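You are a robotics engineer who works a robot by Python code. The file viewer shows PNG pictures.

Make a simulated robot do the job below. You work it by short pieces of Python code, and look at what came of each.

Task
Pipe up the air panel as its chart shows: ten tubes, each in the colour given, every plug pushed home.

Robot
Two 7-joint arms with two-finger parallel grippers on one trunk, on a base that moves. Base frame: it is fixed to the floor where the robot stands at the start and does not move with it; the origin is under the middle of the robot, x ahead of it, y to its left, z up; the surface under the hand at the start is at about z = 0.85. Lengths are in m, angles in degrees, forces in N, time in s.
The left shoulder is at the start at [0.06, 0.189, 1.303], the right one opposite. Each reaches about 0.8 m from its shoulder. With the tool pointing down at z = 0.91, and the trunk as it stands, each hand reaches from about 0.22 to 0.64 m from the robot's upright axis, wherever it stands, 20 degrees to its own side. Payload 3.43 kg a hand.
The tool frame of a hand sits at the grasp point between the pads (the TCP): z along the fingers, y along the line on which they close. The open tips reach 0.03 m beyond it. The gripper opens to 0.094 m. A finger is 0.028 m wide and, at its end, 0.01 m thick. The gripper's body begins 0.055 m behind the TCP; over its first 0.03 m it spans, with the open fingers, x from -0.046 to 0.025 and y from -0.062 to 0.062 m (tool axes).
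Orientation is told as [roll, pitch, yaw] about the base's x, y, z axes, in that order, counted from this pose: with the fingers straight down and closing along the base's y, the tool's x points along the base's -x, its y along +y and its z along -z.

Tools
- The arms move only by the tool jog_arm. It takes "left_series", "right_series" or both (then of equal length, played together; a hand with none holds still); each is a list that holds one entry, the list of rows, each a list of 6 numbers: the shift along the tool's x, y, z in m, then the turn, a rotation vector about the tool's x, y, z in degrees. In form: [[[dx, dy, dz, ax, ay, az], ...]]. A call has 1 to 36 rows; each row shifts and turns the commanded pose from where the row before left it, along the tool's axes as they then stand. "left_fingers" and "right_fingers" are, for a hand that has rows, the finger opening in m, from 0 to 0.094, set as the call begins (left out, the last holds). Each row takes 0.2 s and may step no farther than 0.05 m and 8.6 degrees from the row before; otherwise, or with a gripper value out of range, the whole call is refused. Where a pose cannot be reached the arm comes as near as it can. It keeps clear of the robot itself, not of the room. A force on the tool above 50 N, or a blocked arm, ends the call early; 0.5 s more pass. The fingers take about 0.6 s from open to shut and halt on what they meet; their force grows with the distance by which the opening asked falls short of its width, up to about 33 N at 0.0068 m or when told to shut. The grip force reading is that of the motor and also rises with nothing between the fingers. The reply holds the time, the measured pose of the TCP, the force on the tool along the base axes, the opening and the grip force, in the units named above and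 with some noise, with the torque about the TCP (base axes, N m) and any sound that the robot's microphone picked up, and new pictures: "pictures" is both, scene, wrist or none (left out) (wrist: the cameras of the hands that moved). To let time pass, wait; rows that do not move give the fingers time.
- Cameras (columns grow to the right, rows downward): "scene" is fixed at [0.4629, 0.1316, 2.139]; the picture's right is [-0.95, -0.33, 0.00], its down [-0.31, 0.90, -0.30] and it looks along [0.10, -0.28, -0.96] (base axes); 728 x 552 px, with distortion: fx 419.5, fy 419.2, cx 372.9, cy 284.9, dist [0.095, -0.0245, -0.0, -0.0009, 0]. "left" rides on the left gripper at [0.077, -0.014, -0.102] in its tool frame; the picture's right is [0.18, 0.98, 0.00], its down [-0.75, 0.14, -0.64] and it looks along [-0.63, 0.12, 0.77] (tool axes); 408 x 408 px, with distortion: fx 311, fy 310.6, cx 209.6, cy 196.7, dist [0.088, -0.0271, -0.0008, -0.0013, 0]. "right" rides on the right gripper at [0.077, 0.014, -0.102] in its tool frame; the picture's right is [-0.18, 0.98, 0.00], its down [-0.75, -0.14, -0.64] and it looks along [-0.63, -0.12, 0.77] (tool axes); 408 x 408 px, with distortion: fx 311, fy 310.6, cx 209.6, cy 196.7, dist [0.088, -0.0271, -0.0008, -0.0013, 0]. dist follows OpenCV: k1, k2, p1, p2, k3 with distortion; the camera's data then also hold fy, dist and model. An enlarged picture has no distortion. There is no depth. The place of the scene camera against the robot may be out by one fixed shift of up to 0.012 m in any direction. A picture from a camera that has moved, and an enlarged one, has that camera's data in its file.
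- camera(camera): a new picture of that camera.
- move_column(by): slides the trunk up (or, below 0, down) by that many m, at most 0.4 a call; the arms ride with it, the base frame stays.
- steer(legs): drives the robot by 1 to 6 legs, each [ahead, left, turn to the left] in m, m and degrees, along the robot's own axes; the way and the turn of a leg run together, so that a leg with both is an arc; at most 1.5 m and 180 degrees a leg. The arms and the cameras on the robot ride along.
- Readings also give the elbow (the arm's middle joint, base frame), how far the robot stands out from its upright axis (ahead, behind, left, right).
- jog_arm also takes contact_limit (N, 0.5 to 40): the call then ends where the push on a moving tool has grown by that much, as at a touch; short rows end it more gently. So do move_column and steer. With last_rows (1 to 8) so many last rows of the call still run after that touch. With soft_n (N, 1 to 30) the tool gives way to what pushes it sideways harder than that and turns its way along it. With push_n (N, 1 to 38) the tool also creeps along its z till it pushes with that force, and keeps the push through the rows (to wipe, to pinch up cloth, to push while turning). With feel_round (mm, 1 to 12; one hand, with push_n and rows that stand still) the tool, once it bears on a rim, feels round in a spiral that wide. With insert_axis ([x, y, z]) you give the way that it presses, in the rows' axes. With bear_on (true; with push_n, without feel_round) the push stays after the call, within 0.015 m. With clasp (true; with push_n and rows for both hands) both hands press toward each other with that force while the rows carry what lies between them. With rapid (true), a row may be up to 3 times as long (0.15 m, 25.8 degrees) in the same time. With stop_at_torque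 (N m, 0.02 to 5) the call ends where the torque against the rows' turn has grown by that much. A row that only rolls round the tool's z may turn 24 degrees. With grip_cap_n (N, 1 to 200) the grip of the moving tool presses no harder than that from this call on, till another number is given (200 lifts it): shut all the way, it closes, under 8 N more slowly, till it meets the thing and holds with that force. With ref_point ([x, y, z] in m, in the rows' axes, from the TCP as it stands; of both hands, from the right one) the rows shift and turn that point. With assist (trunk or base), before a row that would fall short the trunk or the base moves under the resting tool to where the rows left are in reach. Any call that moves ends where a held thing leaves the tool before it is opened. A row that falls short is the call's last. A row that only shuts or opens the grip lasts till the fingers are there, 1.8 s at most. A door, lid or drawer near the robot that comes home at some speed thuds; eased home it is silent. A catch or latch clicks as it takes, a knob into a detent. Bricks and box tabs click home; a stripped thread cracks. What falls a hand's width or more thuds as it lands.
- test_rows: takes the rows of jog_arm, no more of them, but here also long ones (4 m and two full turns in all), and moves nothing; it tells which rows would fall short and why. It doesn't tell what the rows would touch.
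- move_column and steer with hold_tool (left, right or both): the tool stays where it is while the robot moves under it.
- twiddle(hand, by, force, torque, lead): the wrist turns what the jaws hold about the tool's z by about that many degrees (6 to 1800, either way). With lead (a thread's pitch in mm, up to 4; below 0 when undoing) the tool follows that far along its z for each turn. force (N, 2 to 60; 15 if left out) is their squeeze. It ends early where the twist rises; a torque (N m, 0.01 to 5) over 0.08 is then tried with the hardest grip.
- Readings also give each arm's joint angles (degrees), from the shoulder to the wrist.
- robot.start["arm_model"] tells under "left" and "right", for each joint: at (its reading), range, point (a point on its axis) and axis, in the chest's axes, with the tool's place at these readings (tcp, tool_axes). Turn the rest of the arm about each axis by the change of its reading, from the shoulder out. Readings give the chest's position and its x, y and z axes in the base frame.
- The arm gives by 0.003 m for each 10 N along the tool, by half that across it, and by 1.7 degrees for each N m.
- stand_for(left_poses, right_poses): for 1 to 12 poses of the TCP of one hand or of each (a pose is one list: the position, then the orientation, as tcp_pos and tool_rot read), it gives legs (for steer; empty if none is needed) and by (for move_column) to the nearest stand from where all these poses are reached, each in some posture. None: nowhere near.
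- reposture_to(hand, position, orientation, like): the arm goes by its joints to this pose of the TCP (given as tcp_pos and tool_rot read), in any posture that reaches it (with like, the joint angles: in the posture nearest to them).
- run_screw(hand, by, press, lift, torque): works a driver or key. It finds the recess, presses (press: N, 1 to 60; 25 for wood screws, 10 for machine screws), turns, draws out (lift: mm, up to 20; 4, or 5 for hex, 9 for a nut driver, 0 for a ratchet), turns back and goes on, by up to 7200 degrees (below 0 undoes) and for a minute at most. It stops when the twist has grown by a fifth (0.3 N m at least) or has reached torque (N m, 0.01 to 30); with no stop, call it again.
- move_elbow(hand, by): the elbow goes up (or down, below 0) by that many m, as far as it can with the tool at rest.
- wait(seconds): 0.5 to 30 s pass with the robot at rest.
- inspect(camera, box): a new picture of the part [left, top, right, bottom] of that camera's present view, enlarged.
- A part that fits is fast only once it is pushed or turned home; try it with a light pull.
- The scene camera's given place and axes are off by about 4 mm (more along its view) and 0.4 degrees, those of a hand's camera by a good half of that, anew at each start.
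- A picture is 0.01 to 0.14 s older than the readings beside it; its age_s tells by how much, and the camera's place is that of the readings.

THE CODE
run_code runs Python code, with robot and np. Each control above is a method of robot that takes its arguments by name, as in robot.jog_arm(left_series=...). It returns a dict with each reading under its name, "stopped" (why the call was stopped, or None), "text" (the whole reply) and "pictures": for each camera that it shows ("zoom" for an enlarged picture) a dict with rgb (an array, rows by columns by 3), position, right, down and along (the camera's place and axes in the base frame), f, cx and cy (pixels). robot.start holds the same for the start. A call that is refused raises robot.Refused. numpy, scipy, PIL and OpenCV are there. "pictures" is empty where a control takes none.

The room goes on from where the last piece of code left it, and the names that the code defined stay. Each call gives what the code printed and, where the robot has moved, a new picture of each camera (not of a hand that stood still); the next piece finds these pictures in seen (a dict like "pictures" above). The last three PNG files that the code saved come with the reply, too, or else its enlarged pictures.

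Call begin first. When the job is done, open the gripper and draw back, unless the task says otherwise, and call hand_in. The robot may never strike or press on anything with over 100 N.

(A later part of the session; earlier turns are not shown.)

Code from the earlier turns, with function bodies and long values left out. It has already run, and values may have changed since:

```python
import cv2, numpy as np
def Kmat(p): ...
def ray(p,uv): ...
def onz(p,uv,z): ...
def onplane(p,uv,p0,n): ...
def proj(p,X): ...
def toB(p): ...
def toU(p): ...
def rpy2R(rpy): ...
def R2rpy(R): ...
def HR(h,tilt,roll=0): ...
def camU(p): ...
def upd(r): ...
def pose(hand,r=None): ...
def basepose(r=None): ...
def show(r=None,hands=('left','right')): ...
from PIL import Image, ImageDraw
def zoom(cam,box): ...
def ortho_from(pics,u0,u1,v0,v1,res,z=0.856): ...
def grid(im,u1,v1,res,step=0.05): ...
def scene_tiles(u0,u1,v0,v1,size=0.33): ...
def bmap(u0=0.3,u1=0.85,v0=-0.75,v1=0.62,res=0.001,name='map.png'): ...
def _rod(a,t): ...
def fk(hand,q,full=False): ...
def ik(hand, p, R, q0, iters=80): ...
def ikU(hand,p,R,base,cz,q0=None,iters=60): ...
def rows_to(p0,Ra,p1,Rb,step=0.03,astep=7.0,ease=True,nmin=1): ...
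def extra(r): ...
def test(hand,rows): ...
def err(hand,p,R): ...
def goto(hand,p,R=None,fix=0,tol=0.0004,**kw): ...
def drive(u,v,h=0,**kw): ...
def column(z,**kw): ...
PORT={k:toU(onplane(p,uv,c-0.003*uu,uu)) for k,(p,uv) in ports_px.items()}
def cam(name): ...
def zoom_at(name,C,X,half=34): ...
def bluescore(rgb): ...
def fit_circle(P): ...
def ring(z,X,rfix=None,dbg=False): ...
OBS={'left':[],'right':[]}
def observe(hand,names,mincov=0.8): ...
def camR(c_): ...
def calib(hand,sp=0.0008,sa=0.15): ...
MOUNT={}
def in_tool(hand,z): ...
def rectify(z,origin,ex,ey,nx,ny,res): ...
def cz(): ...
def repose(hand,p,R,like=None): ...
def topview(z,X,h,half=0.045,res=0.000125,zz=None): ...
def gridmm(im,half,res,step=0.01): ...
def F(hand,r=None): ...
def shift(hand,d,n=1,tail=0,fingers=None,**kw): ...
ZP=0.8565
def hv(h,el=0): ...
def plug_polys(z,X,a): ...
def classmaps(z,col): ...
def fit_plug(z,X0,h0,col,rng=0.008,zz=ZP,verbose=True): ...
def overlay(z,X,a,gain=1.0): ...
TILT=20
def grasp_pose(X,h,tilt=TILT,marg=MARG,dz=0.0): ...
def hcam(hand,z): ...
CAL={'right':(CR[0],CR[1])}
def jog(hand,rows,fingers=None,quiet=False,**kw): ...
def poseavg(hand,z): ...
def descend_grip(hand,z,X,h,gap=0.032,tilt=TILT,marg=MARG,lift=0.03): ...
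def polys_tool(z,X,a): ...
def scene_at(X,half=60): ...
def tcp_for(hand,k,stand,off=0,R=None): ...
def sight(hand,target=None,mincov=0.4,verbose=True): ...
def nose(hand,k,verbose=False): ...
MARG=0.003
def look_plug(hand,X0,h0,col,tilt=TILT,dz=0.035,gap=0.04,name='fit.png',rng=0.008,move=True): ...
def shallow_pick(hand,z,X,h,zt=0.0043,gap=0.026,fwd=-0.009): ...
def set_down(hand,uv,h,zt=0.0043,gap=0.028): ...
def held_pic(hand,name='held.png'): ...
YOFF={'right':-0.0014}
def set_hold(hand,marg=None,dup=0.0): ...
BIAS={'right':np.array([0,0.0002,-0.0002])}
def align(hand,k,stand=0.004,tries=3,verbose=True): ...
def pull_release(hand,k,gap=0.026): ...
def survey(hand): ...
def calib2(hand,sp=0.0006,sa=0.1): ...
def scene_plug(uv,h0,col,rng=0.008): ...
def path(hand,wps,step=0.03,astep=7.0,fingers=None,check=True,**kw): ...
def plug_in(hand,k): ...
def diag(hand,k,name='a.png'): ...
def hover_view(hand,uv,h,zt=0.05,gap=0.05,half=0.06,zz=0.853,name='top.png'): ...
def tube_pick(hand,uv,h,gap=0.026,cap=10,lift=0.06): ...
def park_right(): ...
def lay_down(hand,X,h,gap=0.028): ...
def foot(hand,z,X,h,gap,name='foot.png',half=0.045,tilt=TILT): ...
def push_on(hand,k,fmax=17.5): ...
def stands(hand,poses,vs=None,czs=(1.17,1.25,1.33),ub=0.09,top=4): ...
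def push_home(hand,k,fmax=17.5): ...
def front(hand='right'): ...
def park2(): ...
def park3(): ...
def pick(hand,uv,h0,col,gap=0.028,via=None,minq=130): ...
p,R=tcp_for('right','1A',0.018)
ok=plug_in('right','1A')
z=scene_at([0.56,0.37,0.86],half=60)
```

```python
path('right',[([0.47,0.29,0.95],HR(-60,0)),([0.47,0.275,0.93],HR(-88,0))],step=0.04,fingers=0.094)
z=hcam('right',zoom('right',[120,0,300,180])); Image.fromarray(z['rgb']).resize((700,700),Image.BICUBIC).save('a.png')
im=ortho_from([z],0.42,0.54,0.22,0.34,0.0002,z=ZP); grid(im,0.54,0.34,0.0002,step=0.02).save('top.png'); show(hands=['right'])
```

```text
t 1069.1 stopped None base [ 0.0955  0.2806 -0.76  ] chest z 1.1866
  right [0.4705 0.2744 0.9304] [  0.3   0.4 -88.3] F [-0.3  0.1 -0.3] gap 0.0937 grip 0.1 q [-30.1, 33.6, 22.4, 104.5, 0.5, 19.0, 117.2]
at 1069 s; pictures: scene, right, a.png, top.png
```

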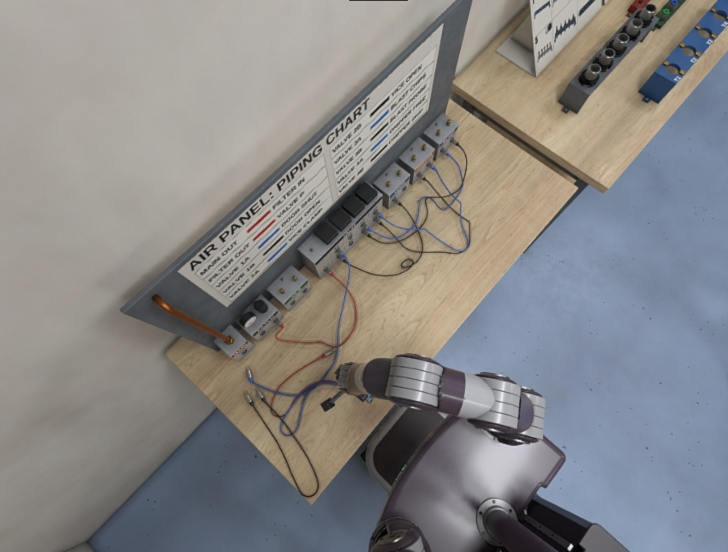

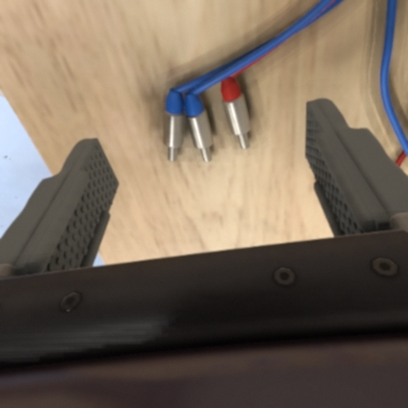

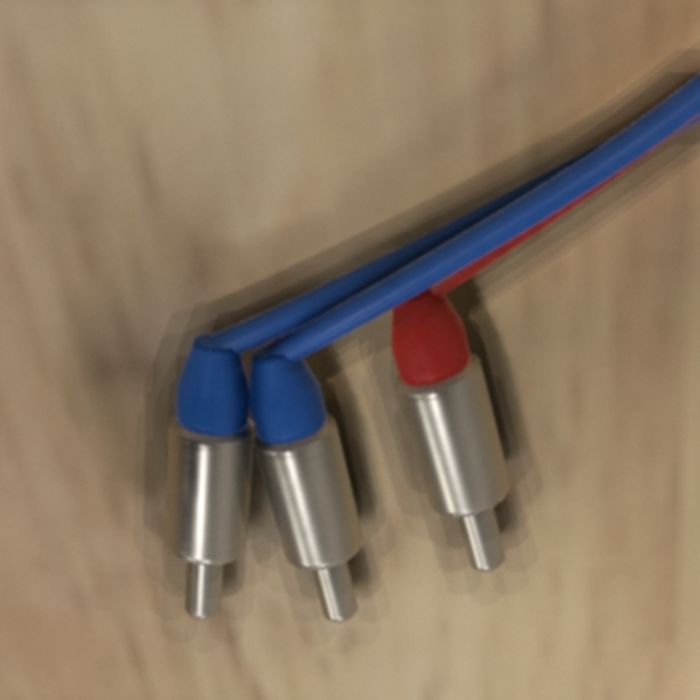

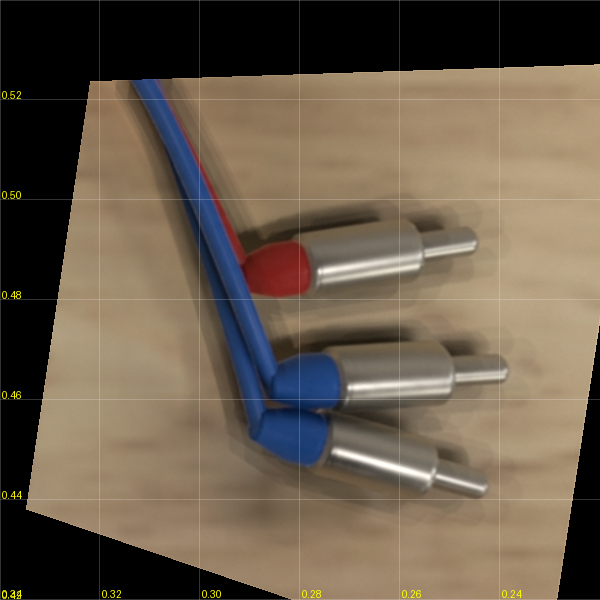

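```python
def nose_pick(hand,z,X,h,hh=None,fwd=0.0165,gap=0.012,lift=0.006):
    hh=h if hh is None else hh
    p0,Ra=poseavg(hand,z); R=HR(hh,0); p=np.array([X[0],X[1],0])+fwd*hv(h); p[2]=0.8803
    pa=p+[0,0,0.03]
    jog(hand,rows_to(p0,Ra,pa,R,step=0.01)+rows_to(pa,R,p+[0,0,0.016],R,step=0.008),gap)
    r=shift(hand,[0,0,-0.019],n=14,contact_limit=1.8,quiet=True); zt=pose(hand)[0][2]-0.88; print('touch' if r['stopped'] else 'no touch',round(zt,4))
    if zt>0.004: shift(hand,[0,0,0.03],n=3); raise RuntimeError('landed on something')
    r=jog(hand,[[0]*6]*5,0.0,grip_cap_n=20); print('gap',r[hand+'_finger_gap'],r[hand+'_grip_force'])
    r=shift(hand,[0,0,lift],n=3,tail=1); print('gap',r[hand+'_finger_gap'])
def put(hand,uv,hh,gap=0.02):
    goto(hand,[uv[0],uv[1],0.886],HR(hh,0),step=0.01,astep=5)
    r=shift(hand,[0,0,-0.008],n=8,contact_limit=1.5,quiet=True); print('touch' if r['stopped'] else 'no touch',round(pose(hand)[0][2]-0.88,4))
    jog(hand,[[0]*6]*3,gap,grip_cap_n=200); shift(hand,[0,0,0.05],n=3)
nose_pick('right',z,[0.4445,0.2535],-104)
path('right',[([0.415,0.225,0.887],HR(-106,0))],step=0.01)
put('right',[0.398,0.175],-108)
goto('right',[0.475,0.26,0.93],HR(-85,0),fingers=0.094)
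z=hcam('right',zoom('right',[100,0,320,220]))
im=ortho_from([z],0.40,0.56,0.18,0.34,0.0003,z=ZP); grid(im,0.56,0.34,0.0003,step=0.02).save('top.png')
```

```text
touch 0.0012
gap 0.005 20.5
gap 0.005
touch 0.0
at 1087 s; pictures: scene, right, top.png
```

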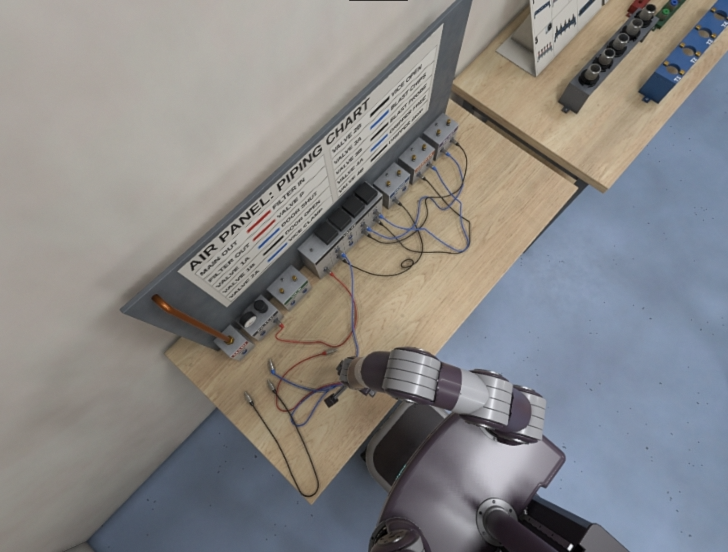

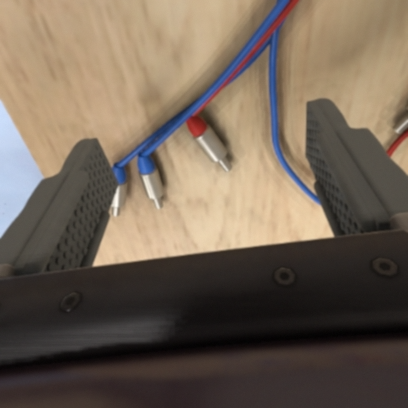

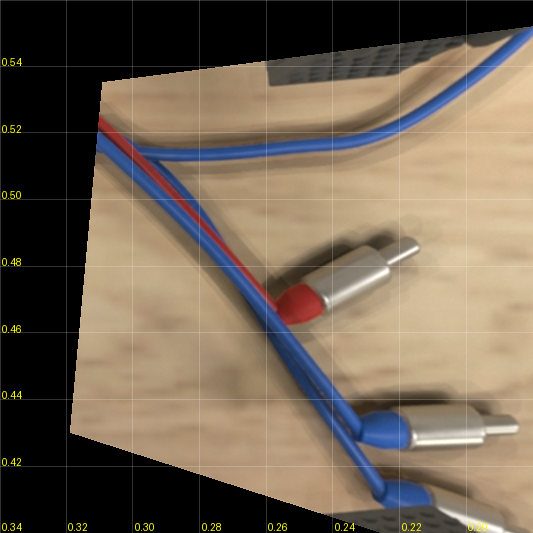

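```python
jog('right',[[0]*6]*3,0.04); park3(); m=bmap(0.33,0.82,0.05,0.62,res=0.0006)
```

```text
at 1092 s; pictures: scene, right, map.png
```

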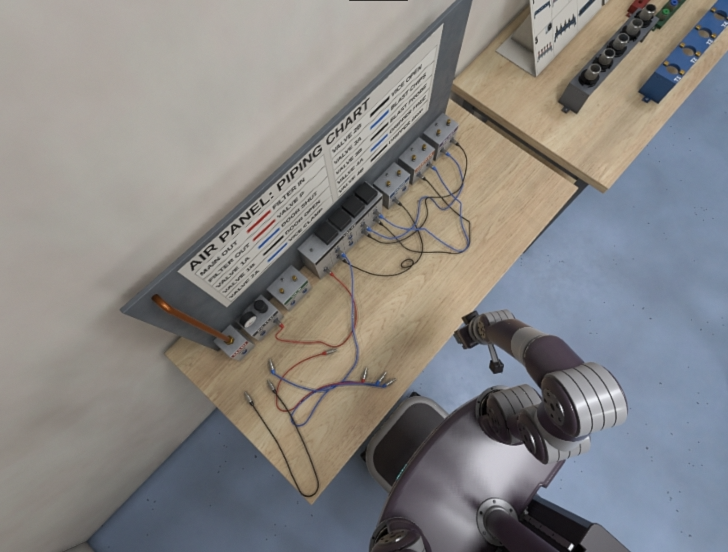

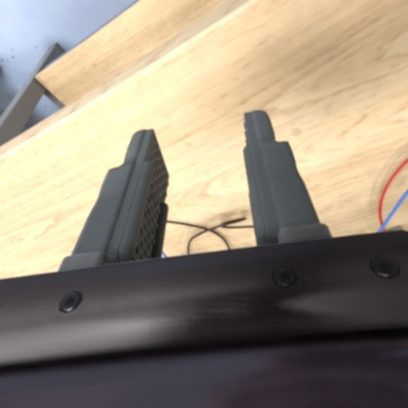

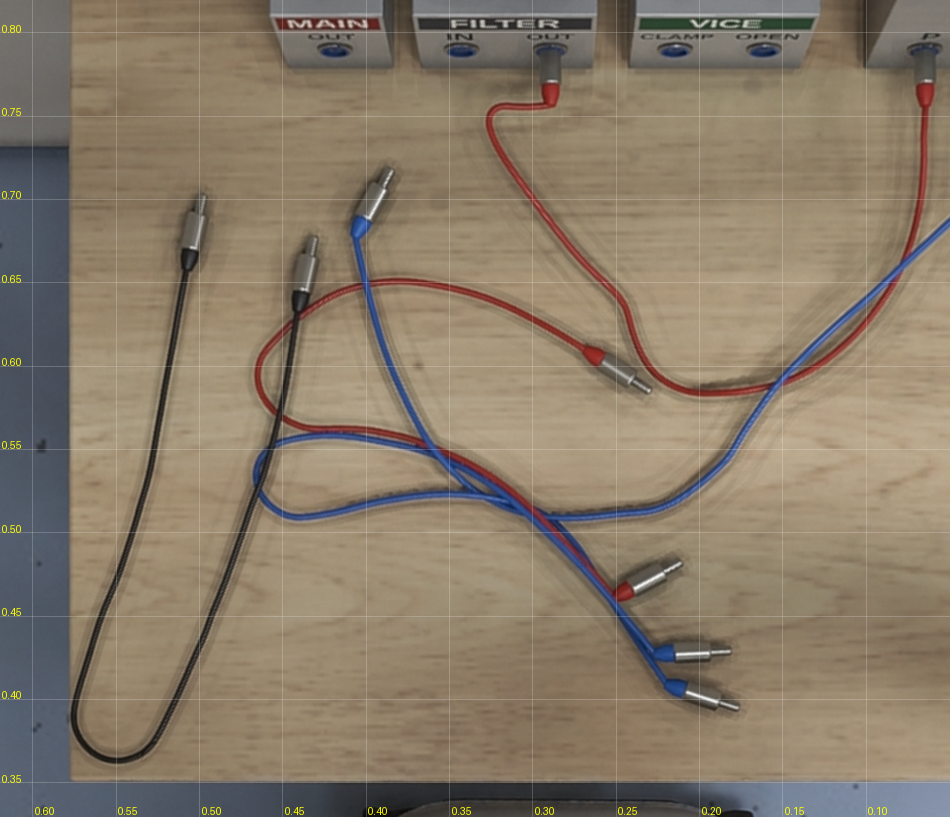

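```python
X0,h0,im=scene_plug([0.476,0.222],-60,'red')
path('right',[([0.47,0.21,1.0],HR(h0,0))],step=0.04)
z,X,h,ql=look_plug('right',X0,h0,'red',tilt=0)
assert ql>120
shallow_pick('right',z,X,h,fwd=-0.001,gap=0.022,zt=0.001)
path('right',[([0.50,0.235,0.93],HR(-70,0)),([0.565,0.245,0.925],HR(-90,0))],step=0.01,astep=5)
set_down('right',[0.562,0.235],-95,zt=0.001,gap=0.022)
z,X,h,ql=look_plug('right',np.array([0.562,0.235,0])+0.001*hv(-95),-95,'red',rng=0.012); foot('right',z,X,h,0.024)
```

```text
plug [0.4768 0.2214 0.8565] -63.4 shift [ 0.8 -0.6 -3.4] quality 202
plug [0.4797 0.226  0.8565] -64.5 shift [-0.1  1.5 -1.1] quality 176
no touch 0.0019000000000000128
gap 0.012 11.6
gap 0.012
touch 0.0023
plug [0.5579 0.2337 0.8565] -97.8 shift [-4.  -0.3 -2.8] quality 191
at 1112 s; pictures: scene, right, fit.png, foot.png
```

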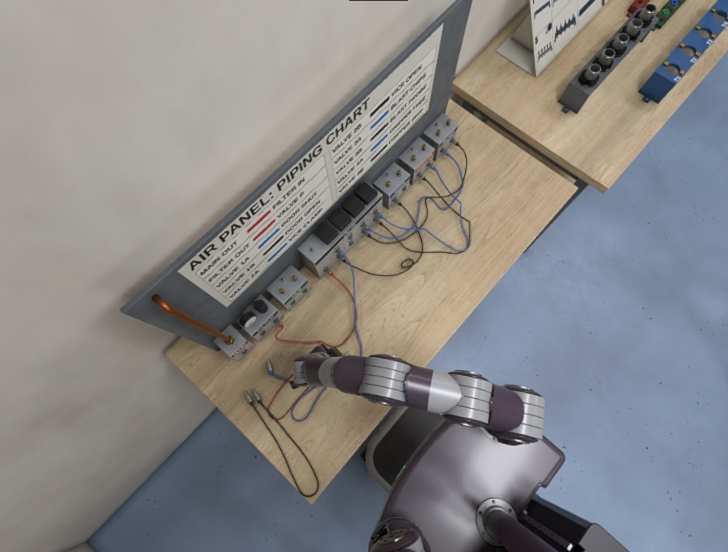

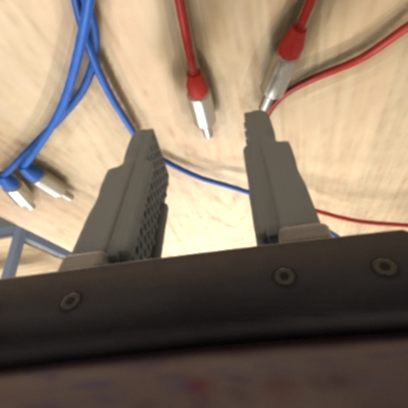

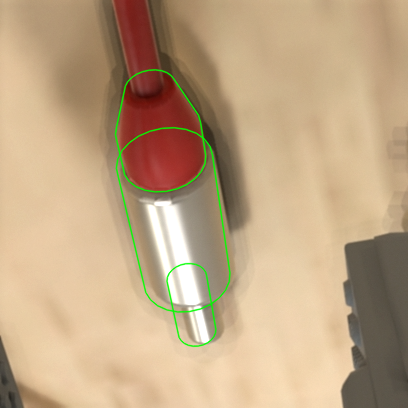

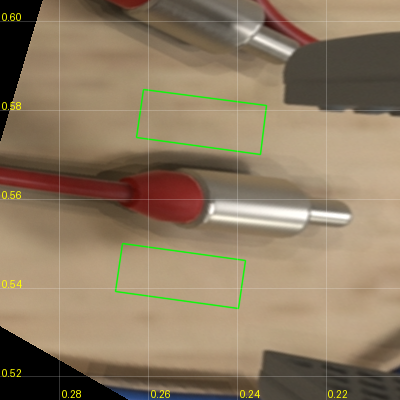

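```python
descend_grip('right',z,X,h,gap=0.022,marg=MARG); set_hold('right')
path('right',[([0.59,0.26,0.945],HR(-70,TILT))],step=0.012,astep=5)
drive(0.10,0.33); column(1.17)
p,R=tcp_for('right','FIN',0.02); print(ikU('right',*tcp_for('right','FIN',-0.02),basepose(),cz())[:2])
path('right',[([0.68,0.345,0.94],HR(-10,TILT)),(p,R)],step=0.012,astep=5); show(hands=['right'])
zz=held_pic('right','held2.png')
```

```text
touch z err 0.3 mm
gap 0.0116 grip 32.9 F [-0.1  0.4  0.1]
lifted gap 0.0116 F [-1.  -0.1 -0.2]
(array([-21.1543,  75.4389,   3.4839,  39.8888, -10.1238,  42.8359,  26.9155]), np.float64(1.4088270260654453e-16))
t 1126.7 stopped None base [ 0.1004  0.3316 -0.56  ] chest z 1.1724
  right [0.7211 0.3413 0.9159] [ -0.1 -20.    0.1] F [0.6 0.  0.5] gap 0.0116 grip 32.9 q [-22.6, 64.6, 4.3, 63.0, -14.7, 30.0, 33.3]
at 1127 s; pictures: scene, right, left, held2.png
```

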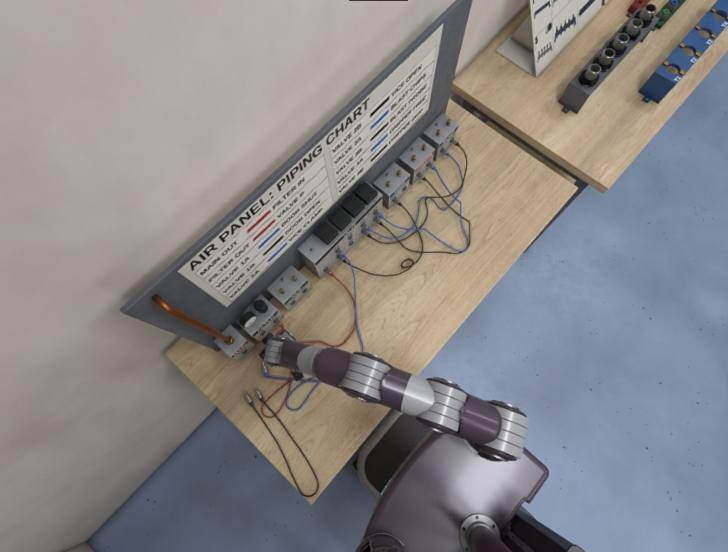

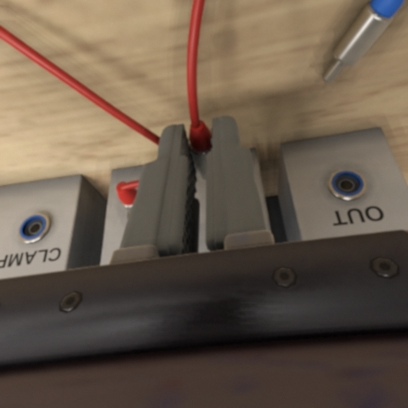

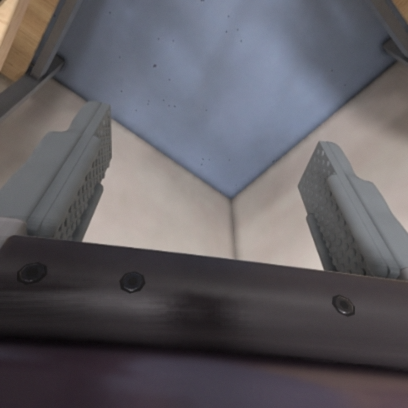

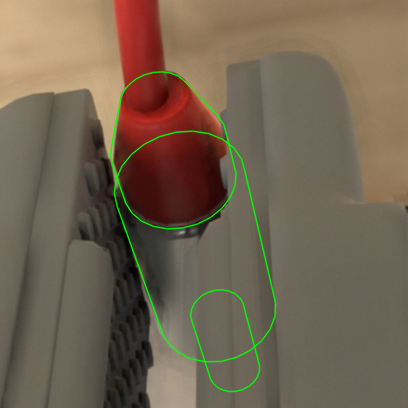

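```python
PORT['FIN'][1]-=0.0003; PORT['MAIN'][1]+=0.0003
set_hold('right',0.002)
ok=plug_in('right','FIN')
if not ok: diag('right','FIN')
else:
    park3(); m=bmap(0.33,0.82,0.05,0.62,res=0.0006)
```

```text
rings  MAIN(0.8,0.4 r8.46 c1.0) VCLAMP(2.3,0.9 r8.50 c1.0) | corr [-1.2 -1.2  0.1] cost 1.7
aligned, last error [-0.3 -0.3 -0. ] rings 1
first touch at [2.3 0.6 0.4] F [-1.8  0.1 -0.6]
 nudged to [2.4 0.3 0.6] F [-6.  -1.2  0.7]
looks to be on the face
rings  MAIN(0.2,2.2 r8.43 c1.0) FOUT(1.8,2.4 r8.27 c0.6) | corr [-1.6 -0.9 -0.9] cost 2.3
mm/px 0.06668235663293323
at 1133 s; pictures: scene, right, a.png
```

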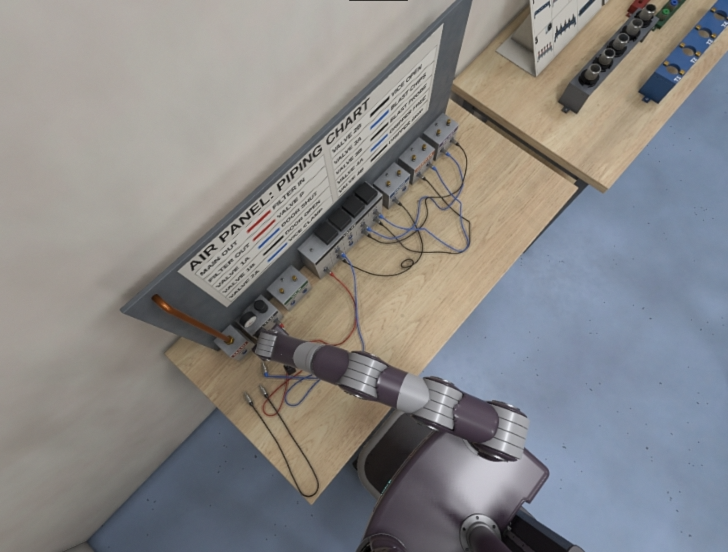

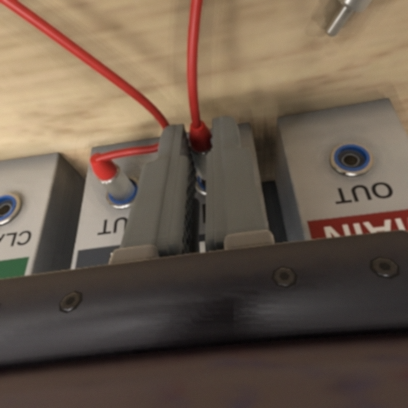

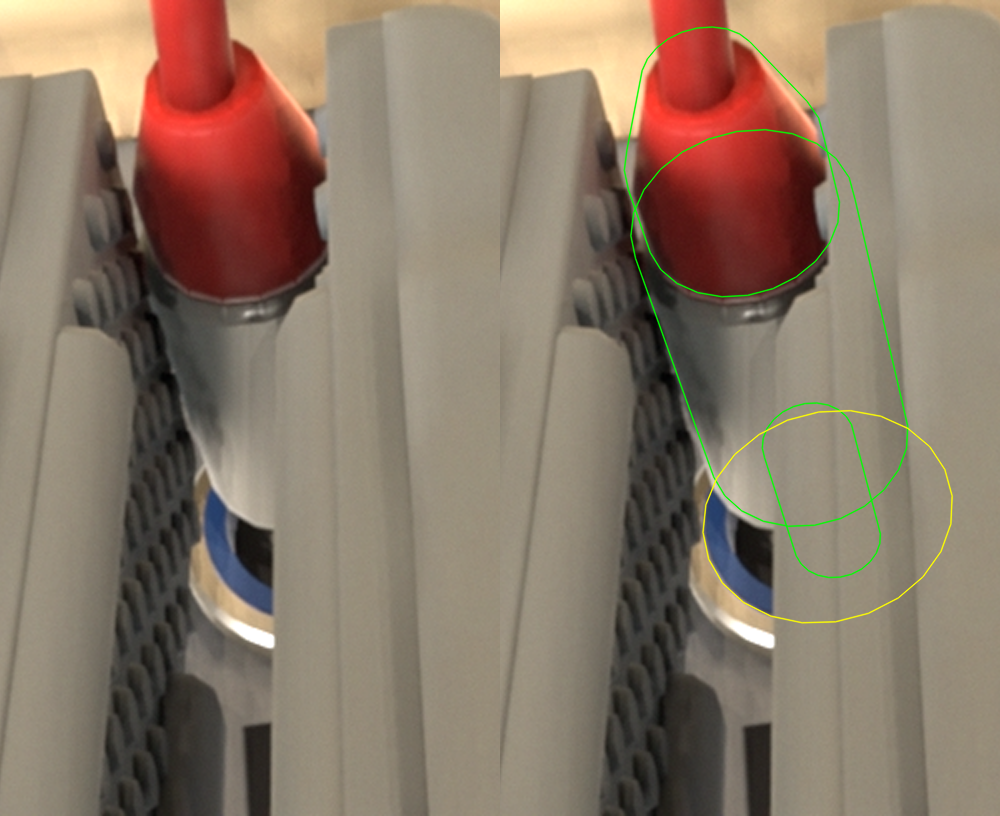

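```python
BIAS['right']=np.array([0,-0.0001,-0.0005])
shift('right',[-0.007,0,0],n=2,tail=1)
ok=plug_in('right','FIN')
if not ok: diag('right','FIN')
else:
    park3(); m=bmap(0.33,0.82,0.05,0.62,res=0.0006)
```

```text
rings  MAIN(2.0,1.6 r8.53 c1.0) | corr [-0.4 -2.1 -1.2] cost 1.1
aligned, last error [-0.1  0.7 -0.3] rings 2
first touch at [ 5.9  0.  -1.4] F [-1.7  0.3 -0.4]
NOTE: heard: snap
push 2.5 3.6 6.1 7.1 8.1 9.4 11.5 12.6 12.9 10.2 SNAP 10.3 11.8 14.2 F [-14.2   0.5   1. ] nose [15.2 -0.  -1.4] [ -0.  -19.1   0.2]
pull ['0.5', '2.1', '2.5', '6.5'] depth 15.2 -> 15.1 HOLDS
at 1162 s; pictures: scene, right, home.png, map.png
```

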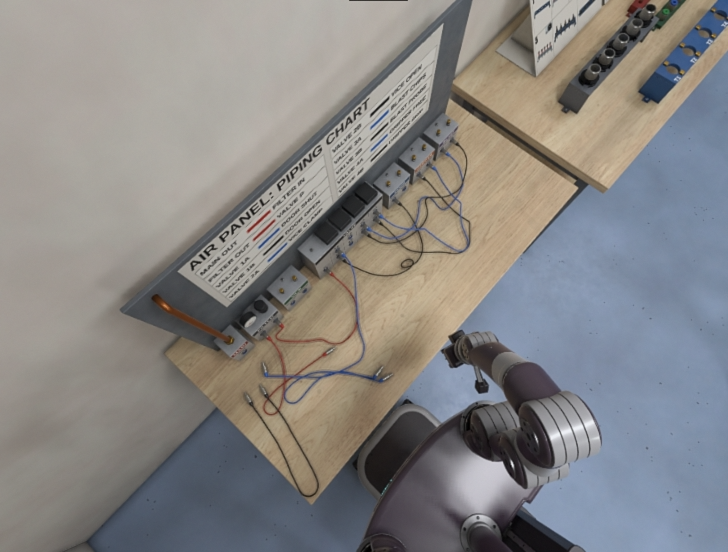

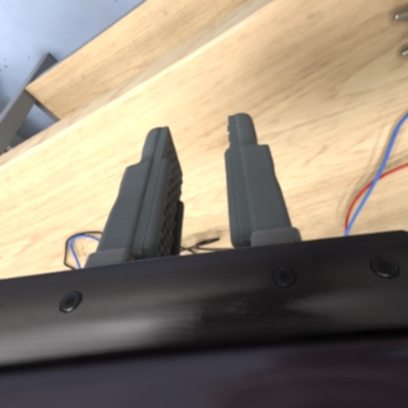

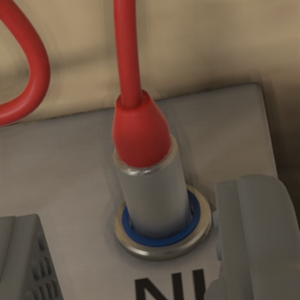

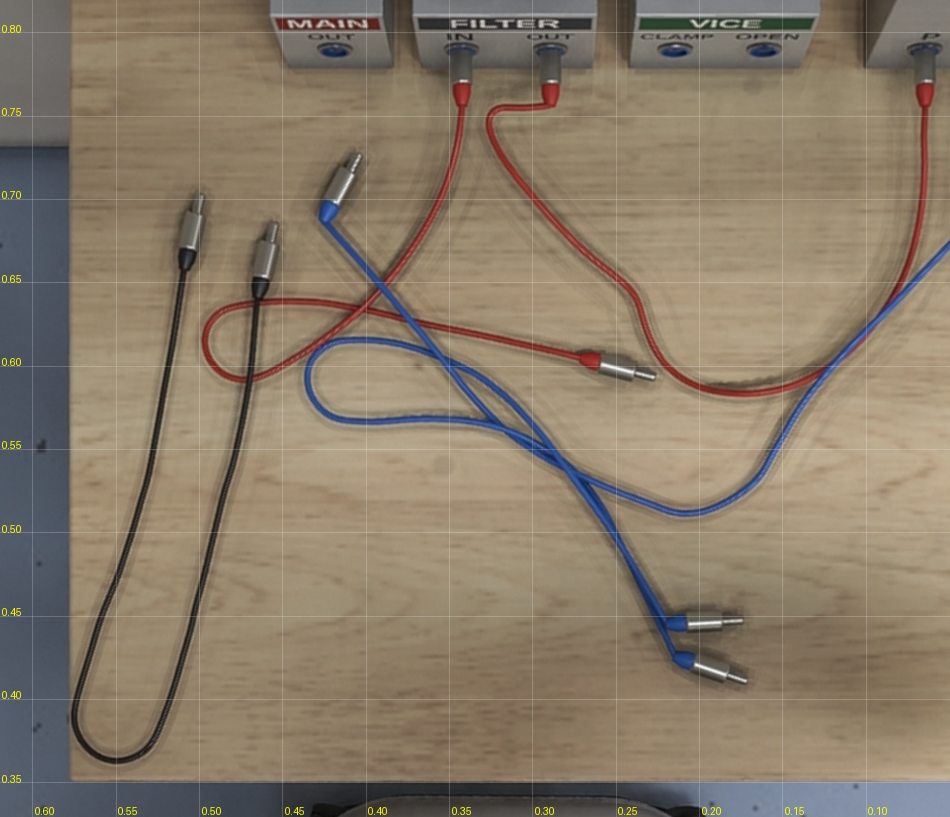

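```python
drive(0.10,0.26)
X0,h0,im=scene_plug([0.447,0.186],-88,'blue')
path('right',[([0.45,0.19,1.0],HR(h0,0))],step=0.04)
z,X,h,ql=look_plug('right',X0,h0,'blue',tilt=0)
assert ql>120
shallow_pick('right',z,X,h,fwd=0.002,gap=0.018,zt=0.0008)
path('right',[([0.47,0.18,0.935],HR(-90,0)),([0.555,0.19,0.925],HR(-100,0))],step=0.01,astep=5)
set_down('right',[0.553,0.195],-105,zt=0.001,gap=0.02)
park3(); m=bmap(0.38,0.78,0.08,0.55,res=0.0006)
```

```text
plug [0.4469 0.1864 0.8565] -87.6 shift [-0.1  0.4  0.4] quality 204
plug [0.45   0.1921 0.8565] -88.6 shift [ 0.1  2.8 -1. ] quality 203
touch 0.0007000000000000339
gap 0.0121 10.7
gap 0.0121
touch 0.0003
at 1188 s; pictures: scene, right, left, fit.png, map.png
```

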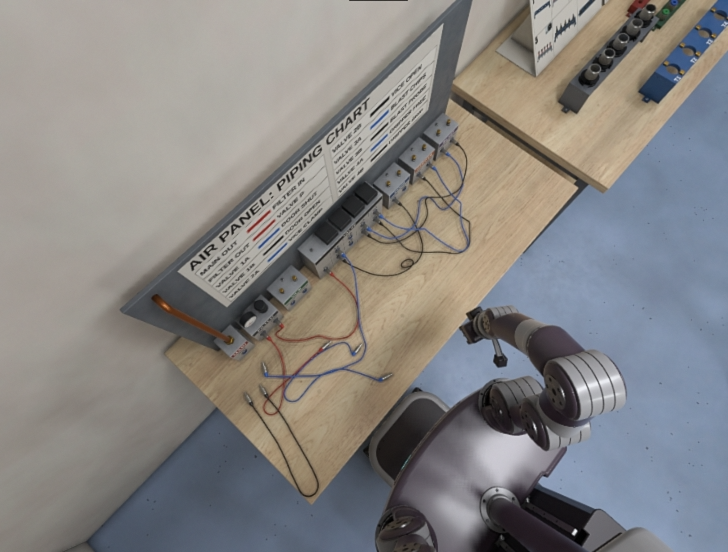

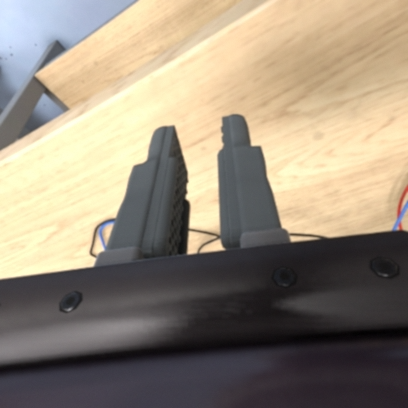

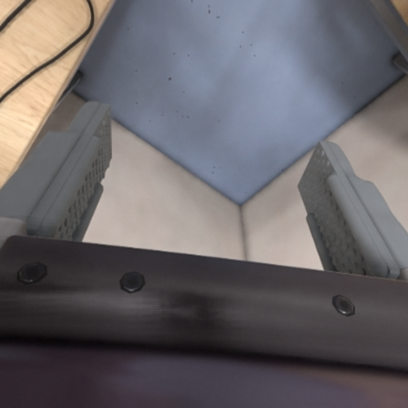

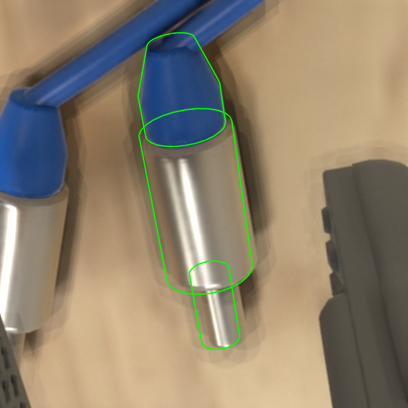

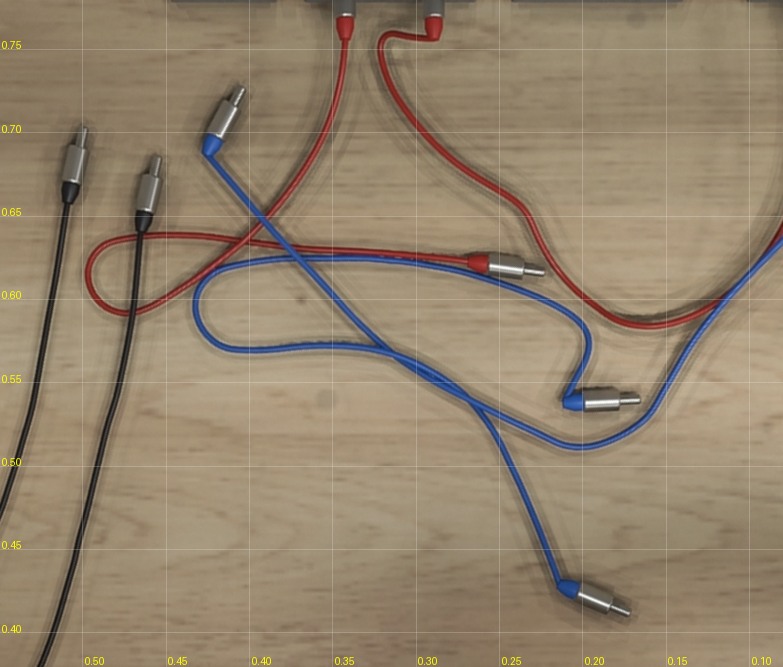

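```python
path('right',[([0.52,0.275,0.98],HR(30,8)),([0.545,0.285,0.925],HR(35,0))],step=0.04,fingers=0.094)
z=hcam('right',zoom('right',[100,20,310,230])); Image.fromarray(z['rgb'][::-1,::-1][80:330]).resize((900,551),Image.BICUBIC).save('a.png')
```

```text
at 1192 s; pictures: scene, right, a.png
```

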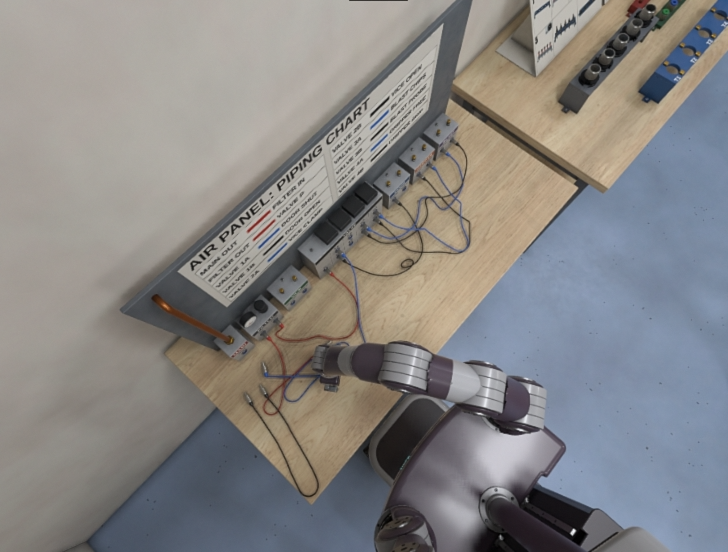

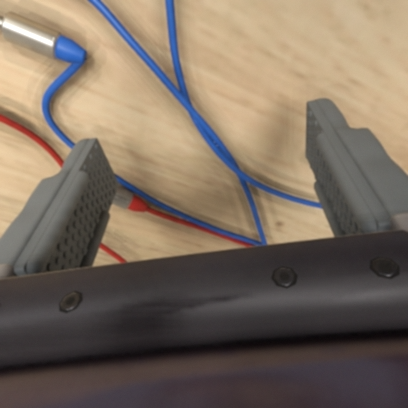

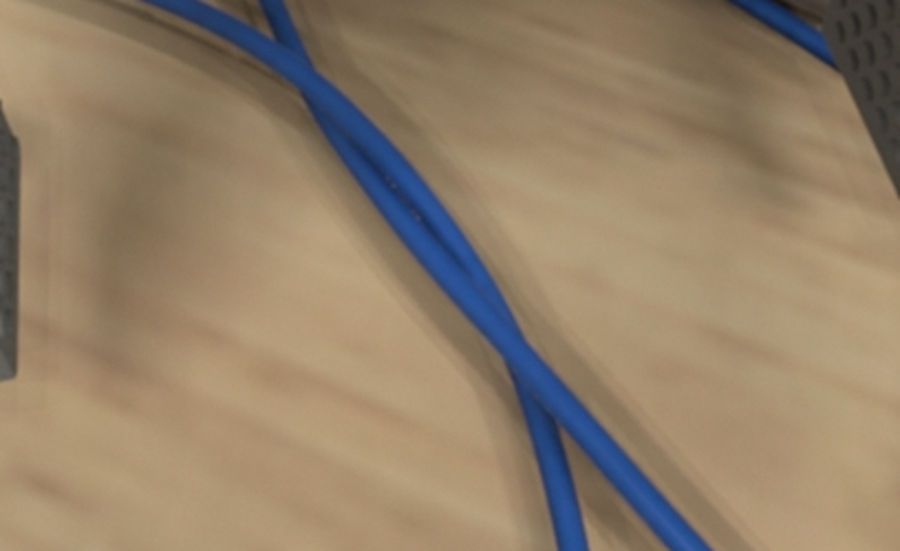

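```python
jog('right',[[0]*6]*3,0.03); park2()
drive(0.095,0.08); column(1.19)
path('left',[([0.45,0.36,1.08],HR(10,15)),([0.66,0.33,1.0],HR(0,22))],step=0.04,fingers=0.094)
OBS['left']=[]
names=['MAIN','FIN','FOUT','VCLAMP','VOPEN','P','2A','2B']
for p,o in [([0.66,0.33,1.0],(0,22)),([0.71,0.40,0.965],(0,22)),([0.68,0.36,0.97],(20,25)),([0.69,0.26,0.97],(-22,25)),([0.72,0.20,0.965],(0,20)),([0.70,0.20,0.965],(0,32)),([0.68,0.18,1.02],(0,12)),([0.68,0.14,0.99],(25,22)),([0.69,0.21,0.98],(0,22,12)),([0.69,0.21,0.98],(0,22,-12)),([0.66,0.28,0.97],(0,25))]:
    try: goto('left',p,HR(*o))
    except RuntimeError as e: print('skip',str(e)[:80]); continue
    observe('left',names,mincov=0.9)
cl=calib2('left'); print(cl[2][0]); show(hands=['left'])
```

```text
MAIN [0.7799 0.4192 0.8946] 0.00838 1.0 ; 
MAIN [0.7799 0.4203 0.8936] 0.0084 1.0 ; 
MAIN [0.7799 0.4181 0.8931] 0.0084 1.0 ; 
VCLAMP [0.7797 0.2234 0.8942] 0.00836 1.0 ; VOPEN [0.7797 0.1724 0.8941] 0.0084 1.0 ; 
VCLAMP [0.7797 0.2198 0.8949] 0.00834 1.0 ; VOPEN [0.7797 0.1688 0.8948] 0.0084 1.0 ; 
VCLAMP [0.7797 0.22   0.8926] 0.00838 1.0 ; VOPEN [0.7797 0.1689 0.8925] 0.0084 1.0 ; 
VCLAMP [0.7797 0.22   0.896 ] 0.00828 1.0 ; VOPEN [0.7797 0.1693 0.8959] 0.00834 1.0 ; 
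VCLAMP [0.7797 0.2187 0.8941] 0.00839 1.0 ; VOPEN [0.7797 0.1677 0.894 ] 0.0084 1.0 ; 
MAIN [0.7799 0.415  0.8948] 0.00844 1.0 ; VCLAMP [0.7797 0.2202 0.8945] 0.00839 1.0 ; 
VCLAMP [0.7797 0.2219 0.8935] 0.00839 1.0 ; VOPEN [0.7797 0.1707 0.8934] 0.00845 1.0 ; 
VCLAMP [0.7797 0.2222 0.8931] 0.00841 1.0 ; 
dt [-0.0012 -0.0015  0.0007] [0.0017 0.0013 0.001 ] dr [ 0.0721 -0.0771 -0.0956] [0.2525 0.1985 0.1248] 
u0,slope,v0,z0,r [0.78226, 0.00131, 0.00254, 0.88995, 0.00852] [0.0012 0.0026 0.0014 0.0005 0.    ] cost 7.24245255886317 18
[ 0.0775 -0.0154 -0.1006]
t 1225.3 stopped None base [ 0.0961  0.0764 -0.56  ] chest z 1.1913
  left [0.6609 0.2791 0.9683] [  0.1 -25.   -0.3] F [-0.7  0.3  0.2] gap 0.0943 grip 0.0 q [2.8, 48.8, -1.8, 105.1, 20.6, 3.0, -22.7]
at 1225 s; pictures: scene, right, left, 2159_zoom.png, 2160_zoom.png, 2161_zoom.png
```

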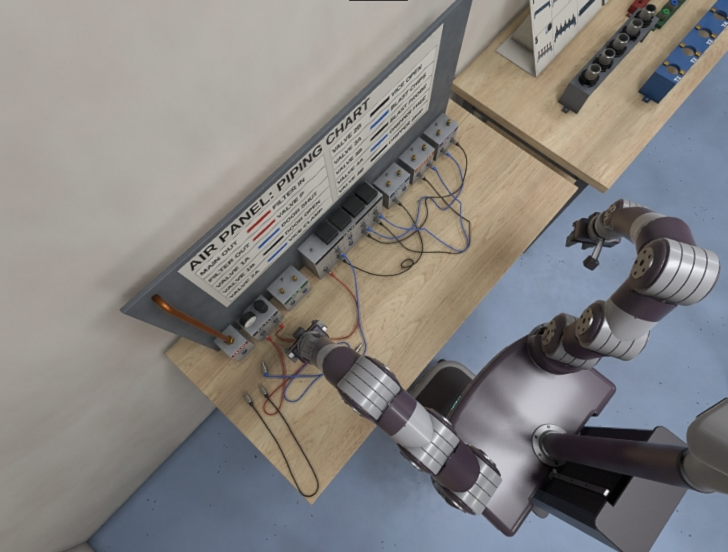

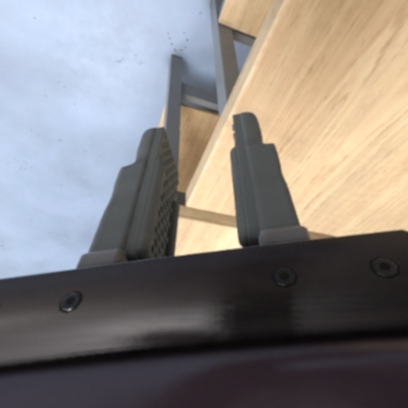

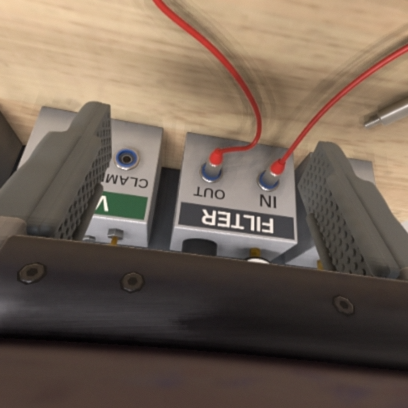

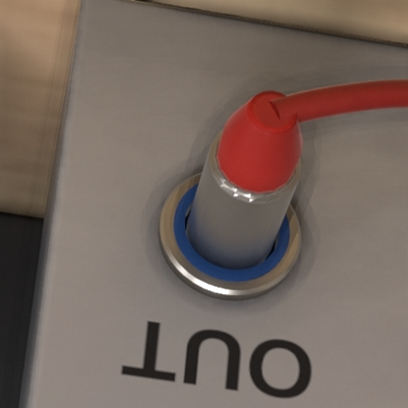

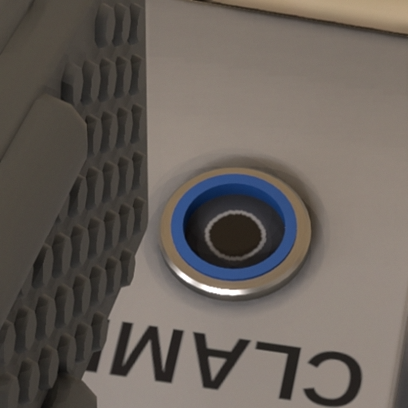

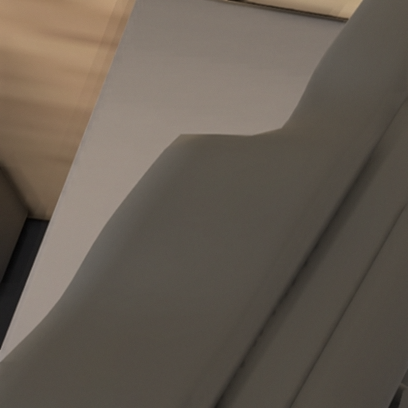

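```python
MOUNT['left']=cl[2]; CAL['left']=(cl[0],cl[1]); BIAS['left']=np.array([0,0,-0.0003]); YOFF['left']=0.0
path('left',[([0.50,0.42,1.05],HR(-20,12))],step=0.04,fingers=0.04)
drive(0.095,0.27); column(1.22)
path('right',[([0.42,0.05,1.05],HR(20,8)),([0.51,0.19,0.98],HR(90,0))],step=0.04)
z=hover_view('right',[0.512,0.198],90,gap=0.04,zt=0.045,zz=0.853,half=0.05,name='a.png'); show()
```

```text
t 1237.3 stopped None base [ 0.0925  0.2705 -0.86  ] chest z 1.2189
  left [0.4977 0.6143 1.0794] [ -0.2 -11.8 -19.8] F [-0.4  0.8 -0.6] gap 0.0404 grip 0.0 q [29.9, 21.7, 7.8, 117.3, 20.3, 26.8, -66.6]
  right [0.5115 0.1965 0.9258] [-0.3 -0.2 90. ] F [-0.   0.1 -0.8] gap 0.0397 grip 0.1 q [-18.3, 36.9, 29.5, 94.9, 0.0, 18.2, -72.4]
at 1237 s; pictures: scene, right, left, a.png
```

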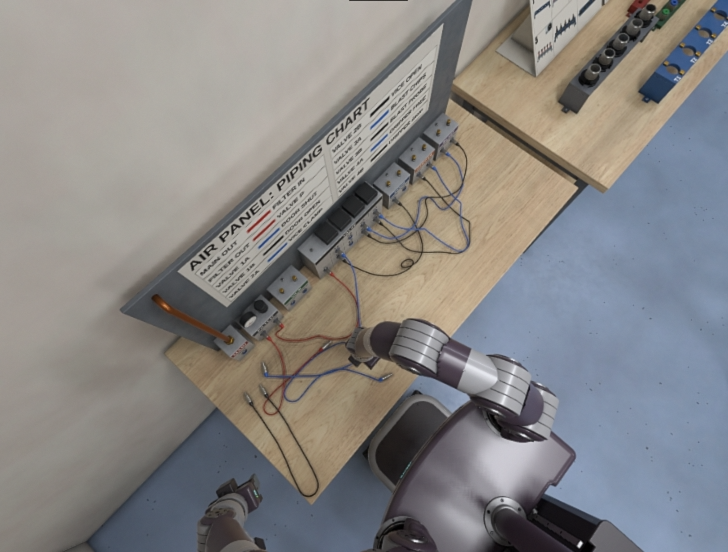

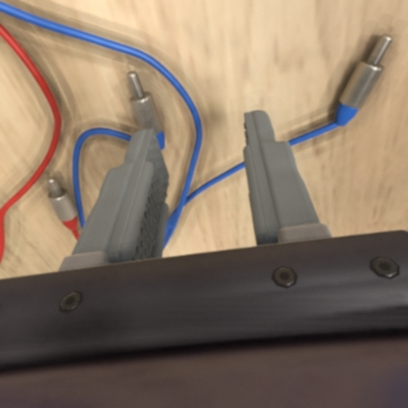

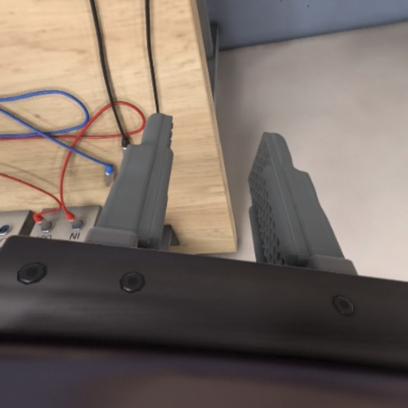

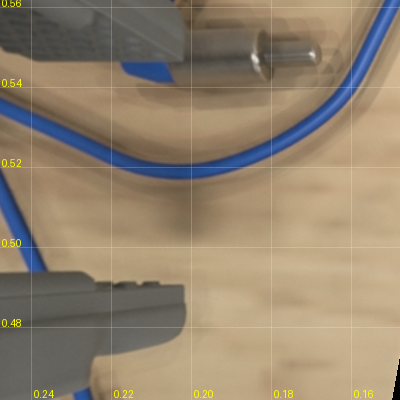

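```python
tube_pick('right',[0.518,0.203],90,gap=0.014,lift=0.01,cap=8)
path('right',[([0.505,0.195,0.93],HR(85,0))],step=0.01)
path('left',[([0.56,0.42,1.0],HR(-85,0))],step=0.04)
z=hover_view('left',[0.575,0.37],-90,gap=0.04,zt=0.045,zz=0.855,half=0.06,name='a.png'); show()
```

```text
touch 0.0009
gap 0.0037 7.9
gap 0.0037 [ 0.6  0.1 -0.2]
t 1250.8 stopped None base [ 0.0925  0.2705 -0.86  ] chest z 1.2198
  left [0.5737 0.3702 0.9245] [ -0.1   0.1 -89.8] F [1.4 0.4 0.3] gap 0.0404 grip 0.0 q [-11.6, 50.7, 11.6, 93.0, -0.3, 24.5, -77.1]
  right [0.505  0.1957 0.9292] [ 0.2  0.1 85. ] F [-0.1 -0.5 -0.1] gap 0.0037 grip 8.1 q [-18.6, 35.7, 30.0, 96.0, -0.2, 18.3, -67.0]
at 1251 s; pictures: scene, right, left, a.png
```

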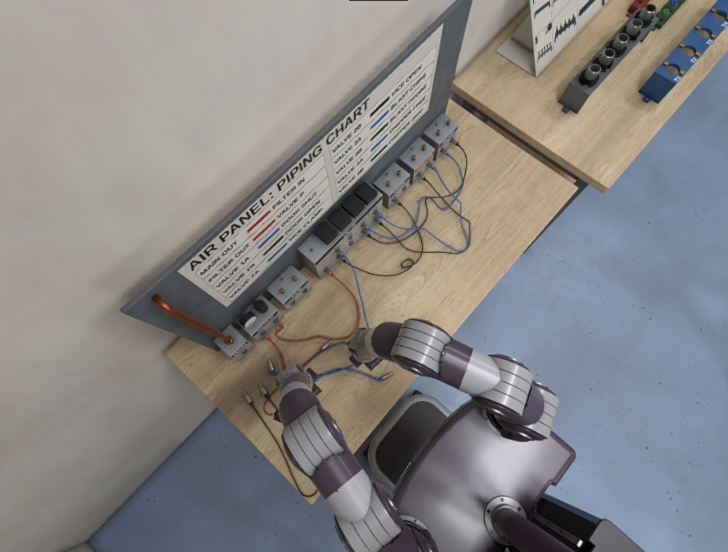

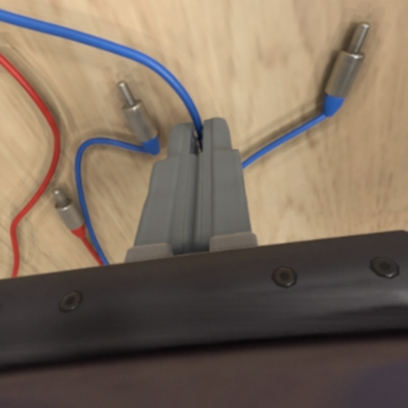

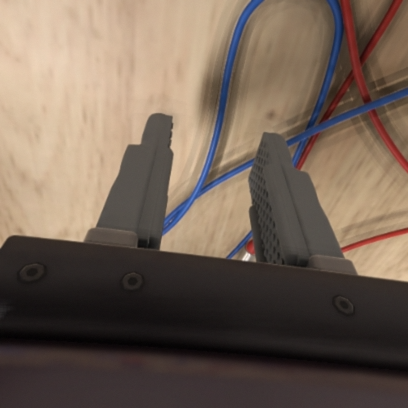

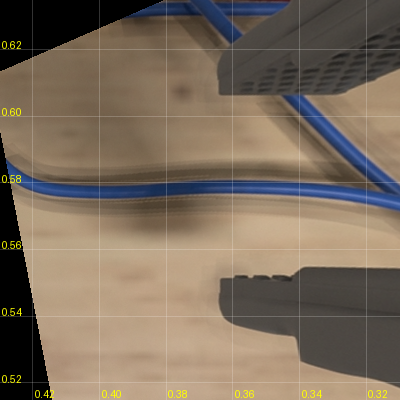

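```python
tube_pick('left',[0.578,0.368],-90,gap=0.02,lift=0.02,cap=10)
path('left',[([0.585,0.375,1.0],HR(-85,0)),([0.56,0.38,1.10],HR(-70,10))],step=0.012,contact_limit=4)
z=scene_at([0.55,0.28,0.9],half=75); Image.fromarray(z['rgb']).save('a.png')
path('left',[([0.52,0.38,1.20],HR(-55,22))],step=0.012,contact_limit=4); upd(robot.wait(seconds=2))
z=scene_at([0.55,0.28,0.9],half=75); Image.fromarray(z['rgb']).save('b.png'); Image.fromarray(cam('right')['rgb']).save('c.png'); show()
```

```text
touch 0.0003
gap 0.0034 10.6
gap 0.0034 [-0.2 -0.3 -0.4]
t 1273.5 stopped None base [ 0.0925  0.2705 -0.86  ] chest z 1.2193
  left [0.5182 0.3804 1.1996] [ -0.  -22.1 -54.7] F [0.5 0.2 0.4] gap 0.0037 grip 10.7 q [-2.2, 6.0, 5.1, 116.1, 26.3, 41.8, -70.0]
  right [0.5049 0.1959 0.9292] [ 0.2  0.1 85. ] F [-0.4  0.   0. ] gap 0.0037 grip 8.4 q [-18.6, 35.8, 30.0, 95.9, -0.1, 18.4, -67.0]
at 1274 s; pictures: scene, left, a.png, b.png, c.png
```

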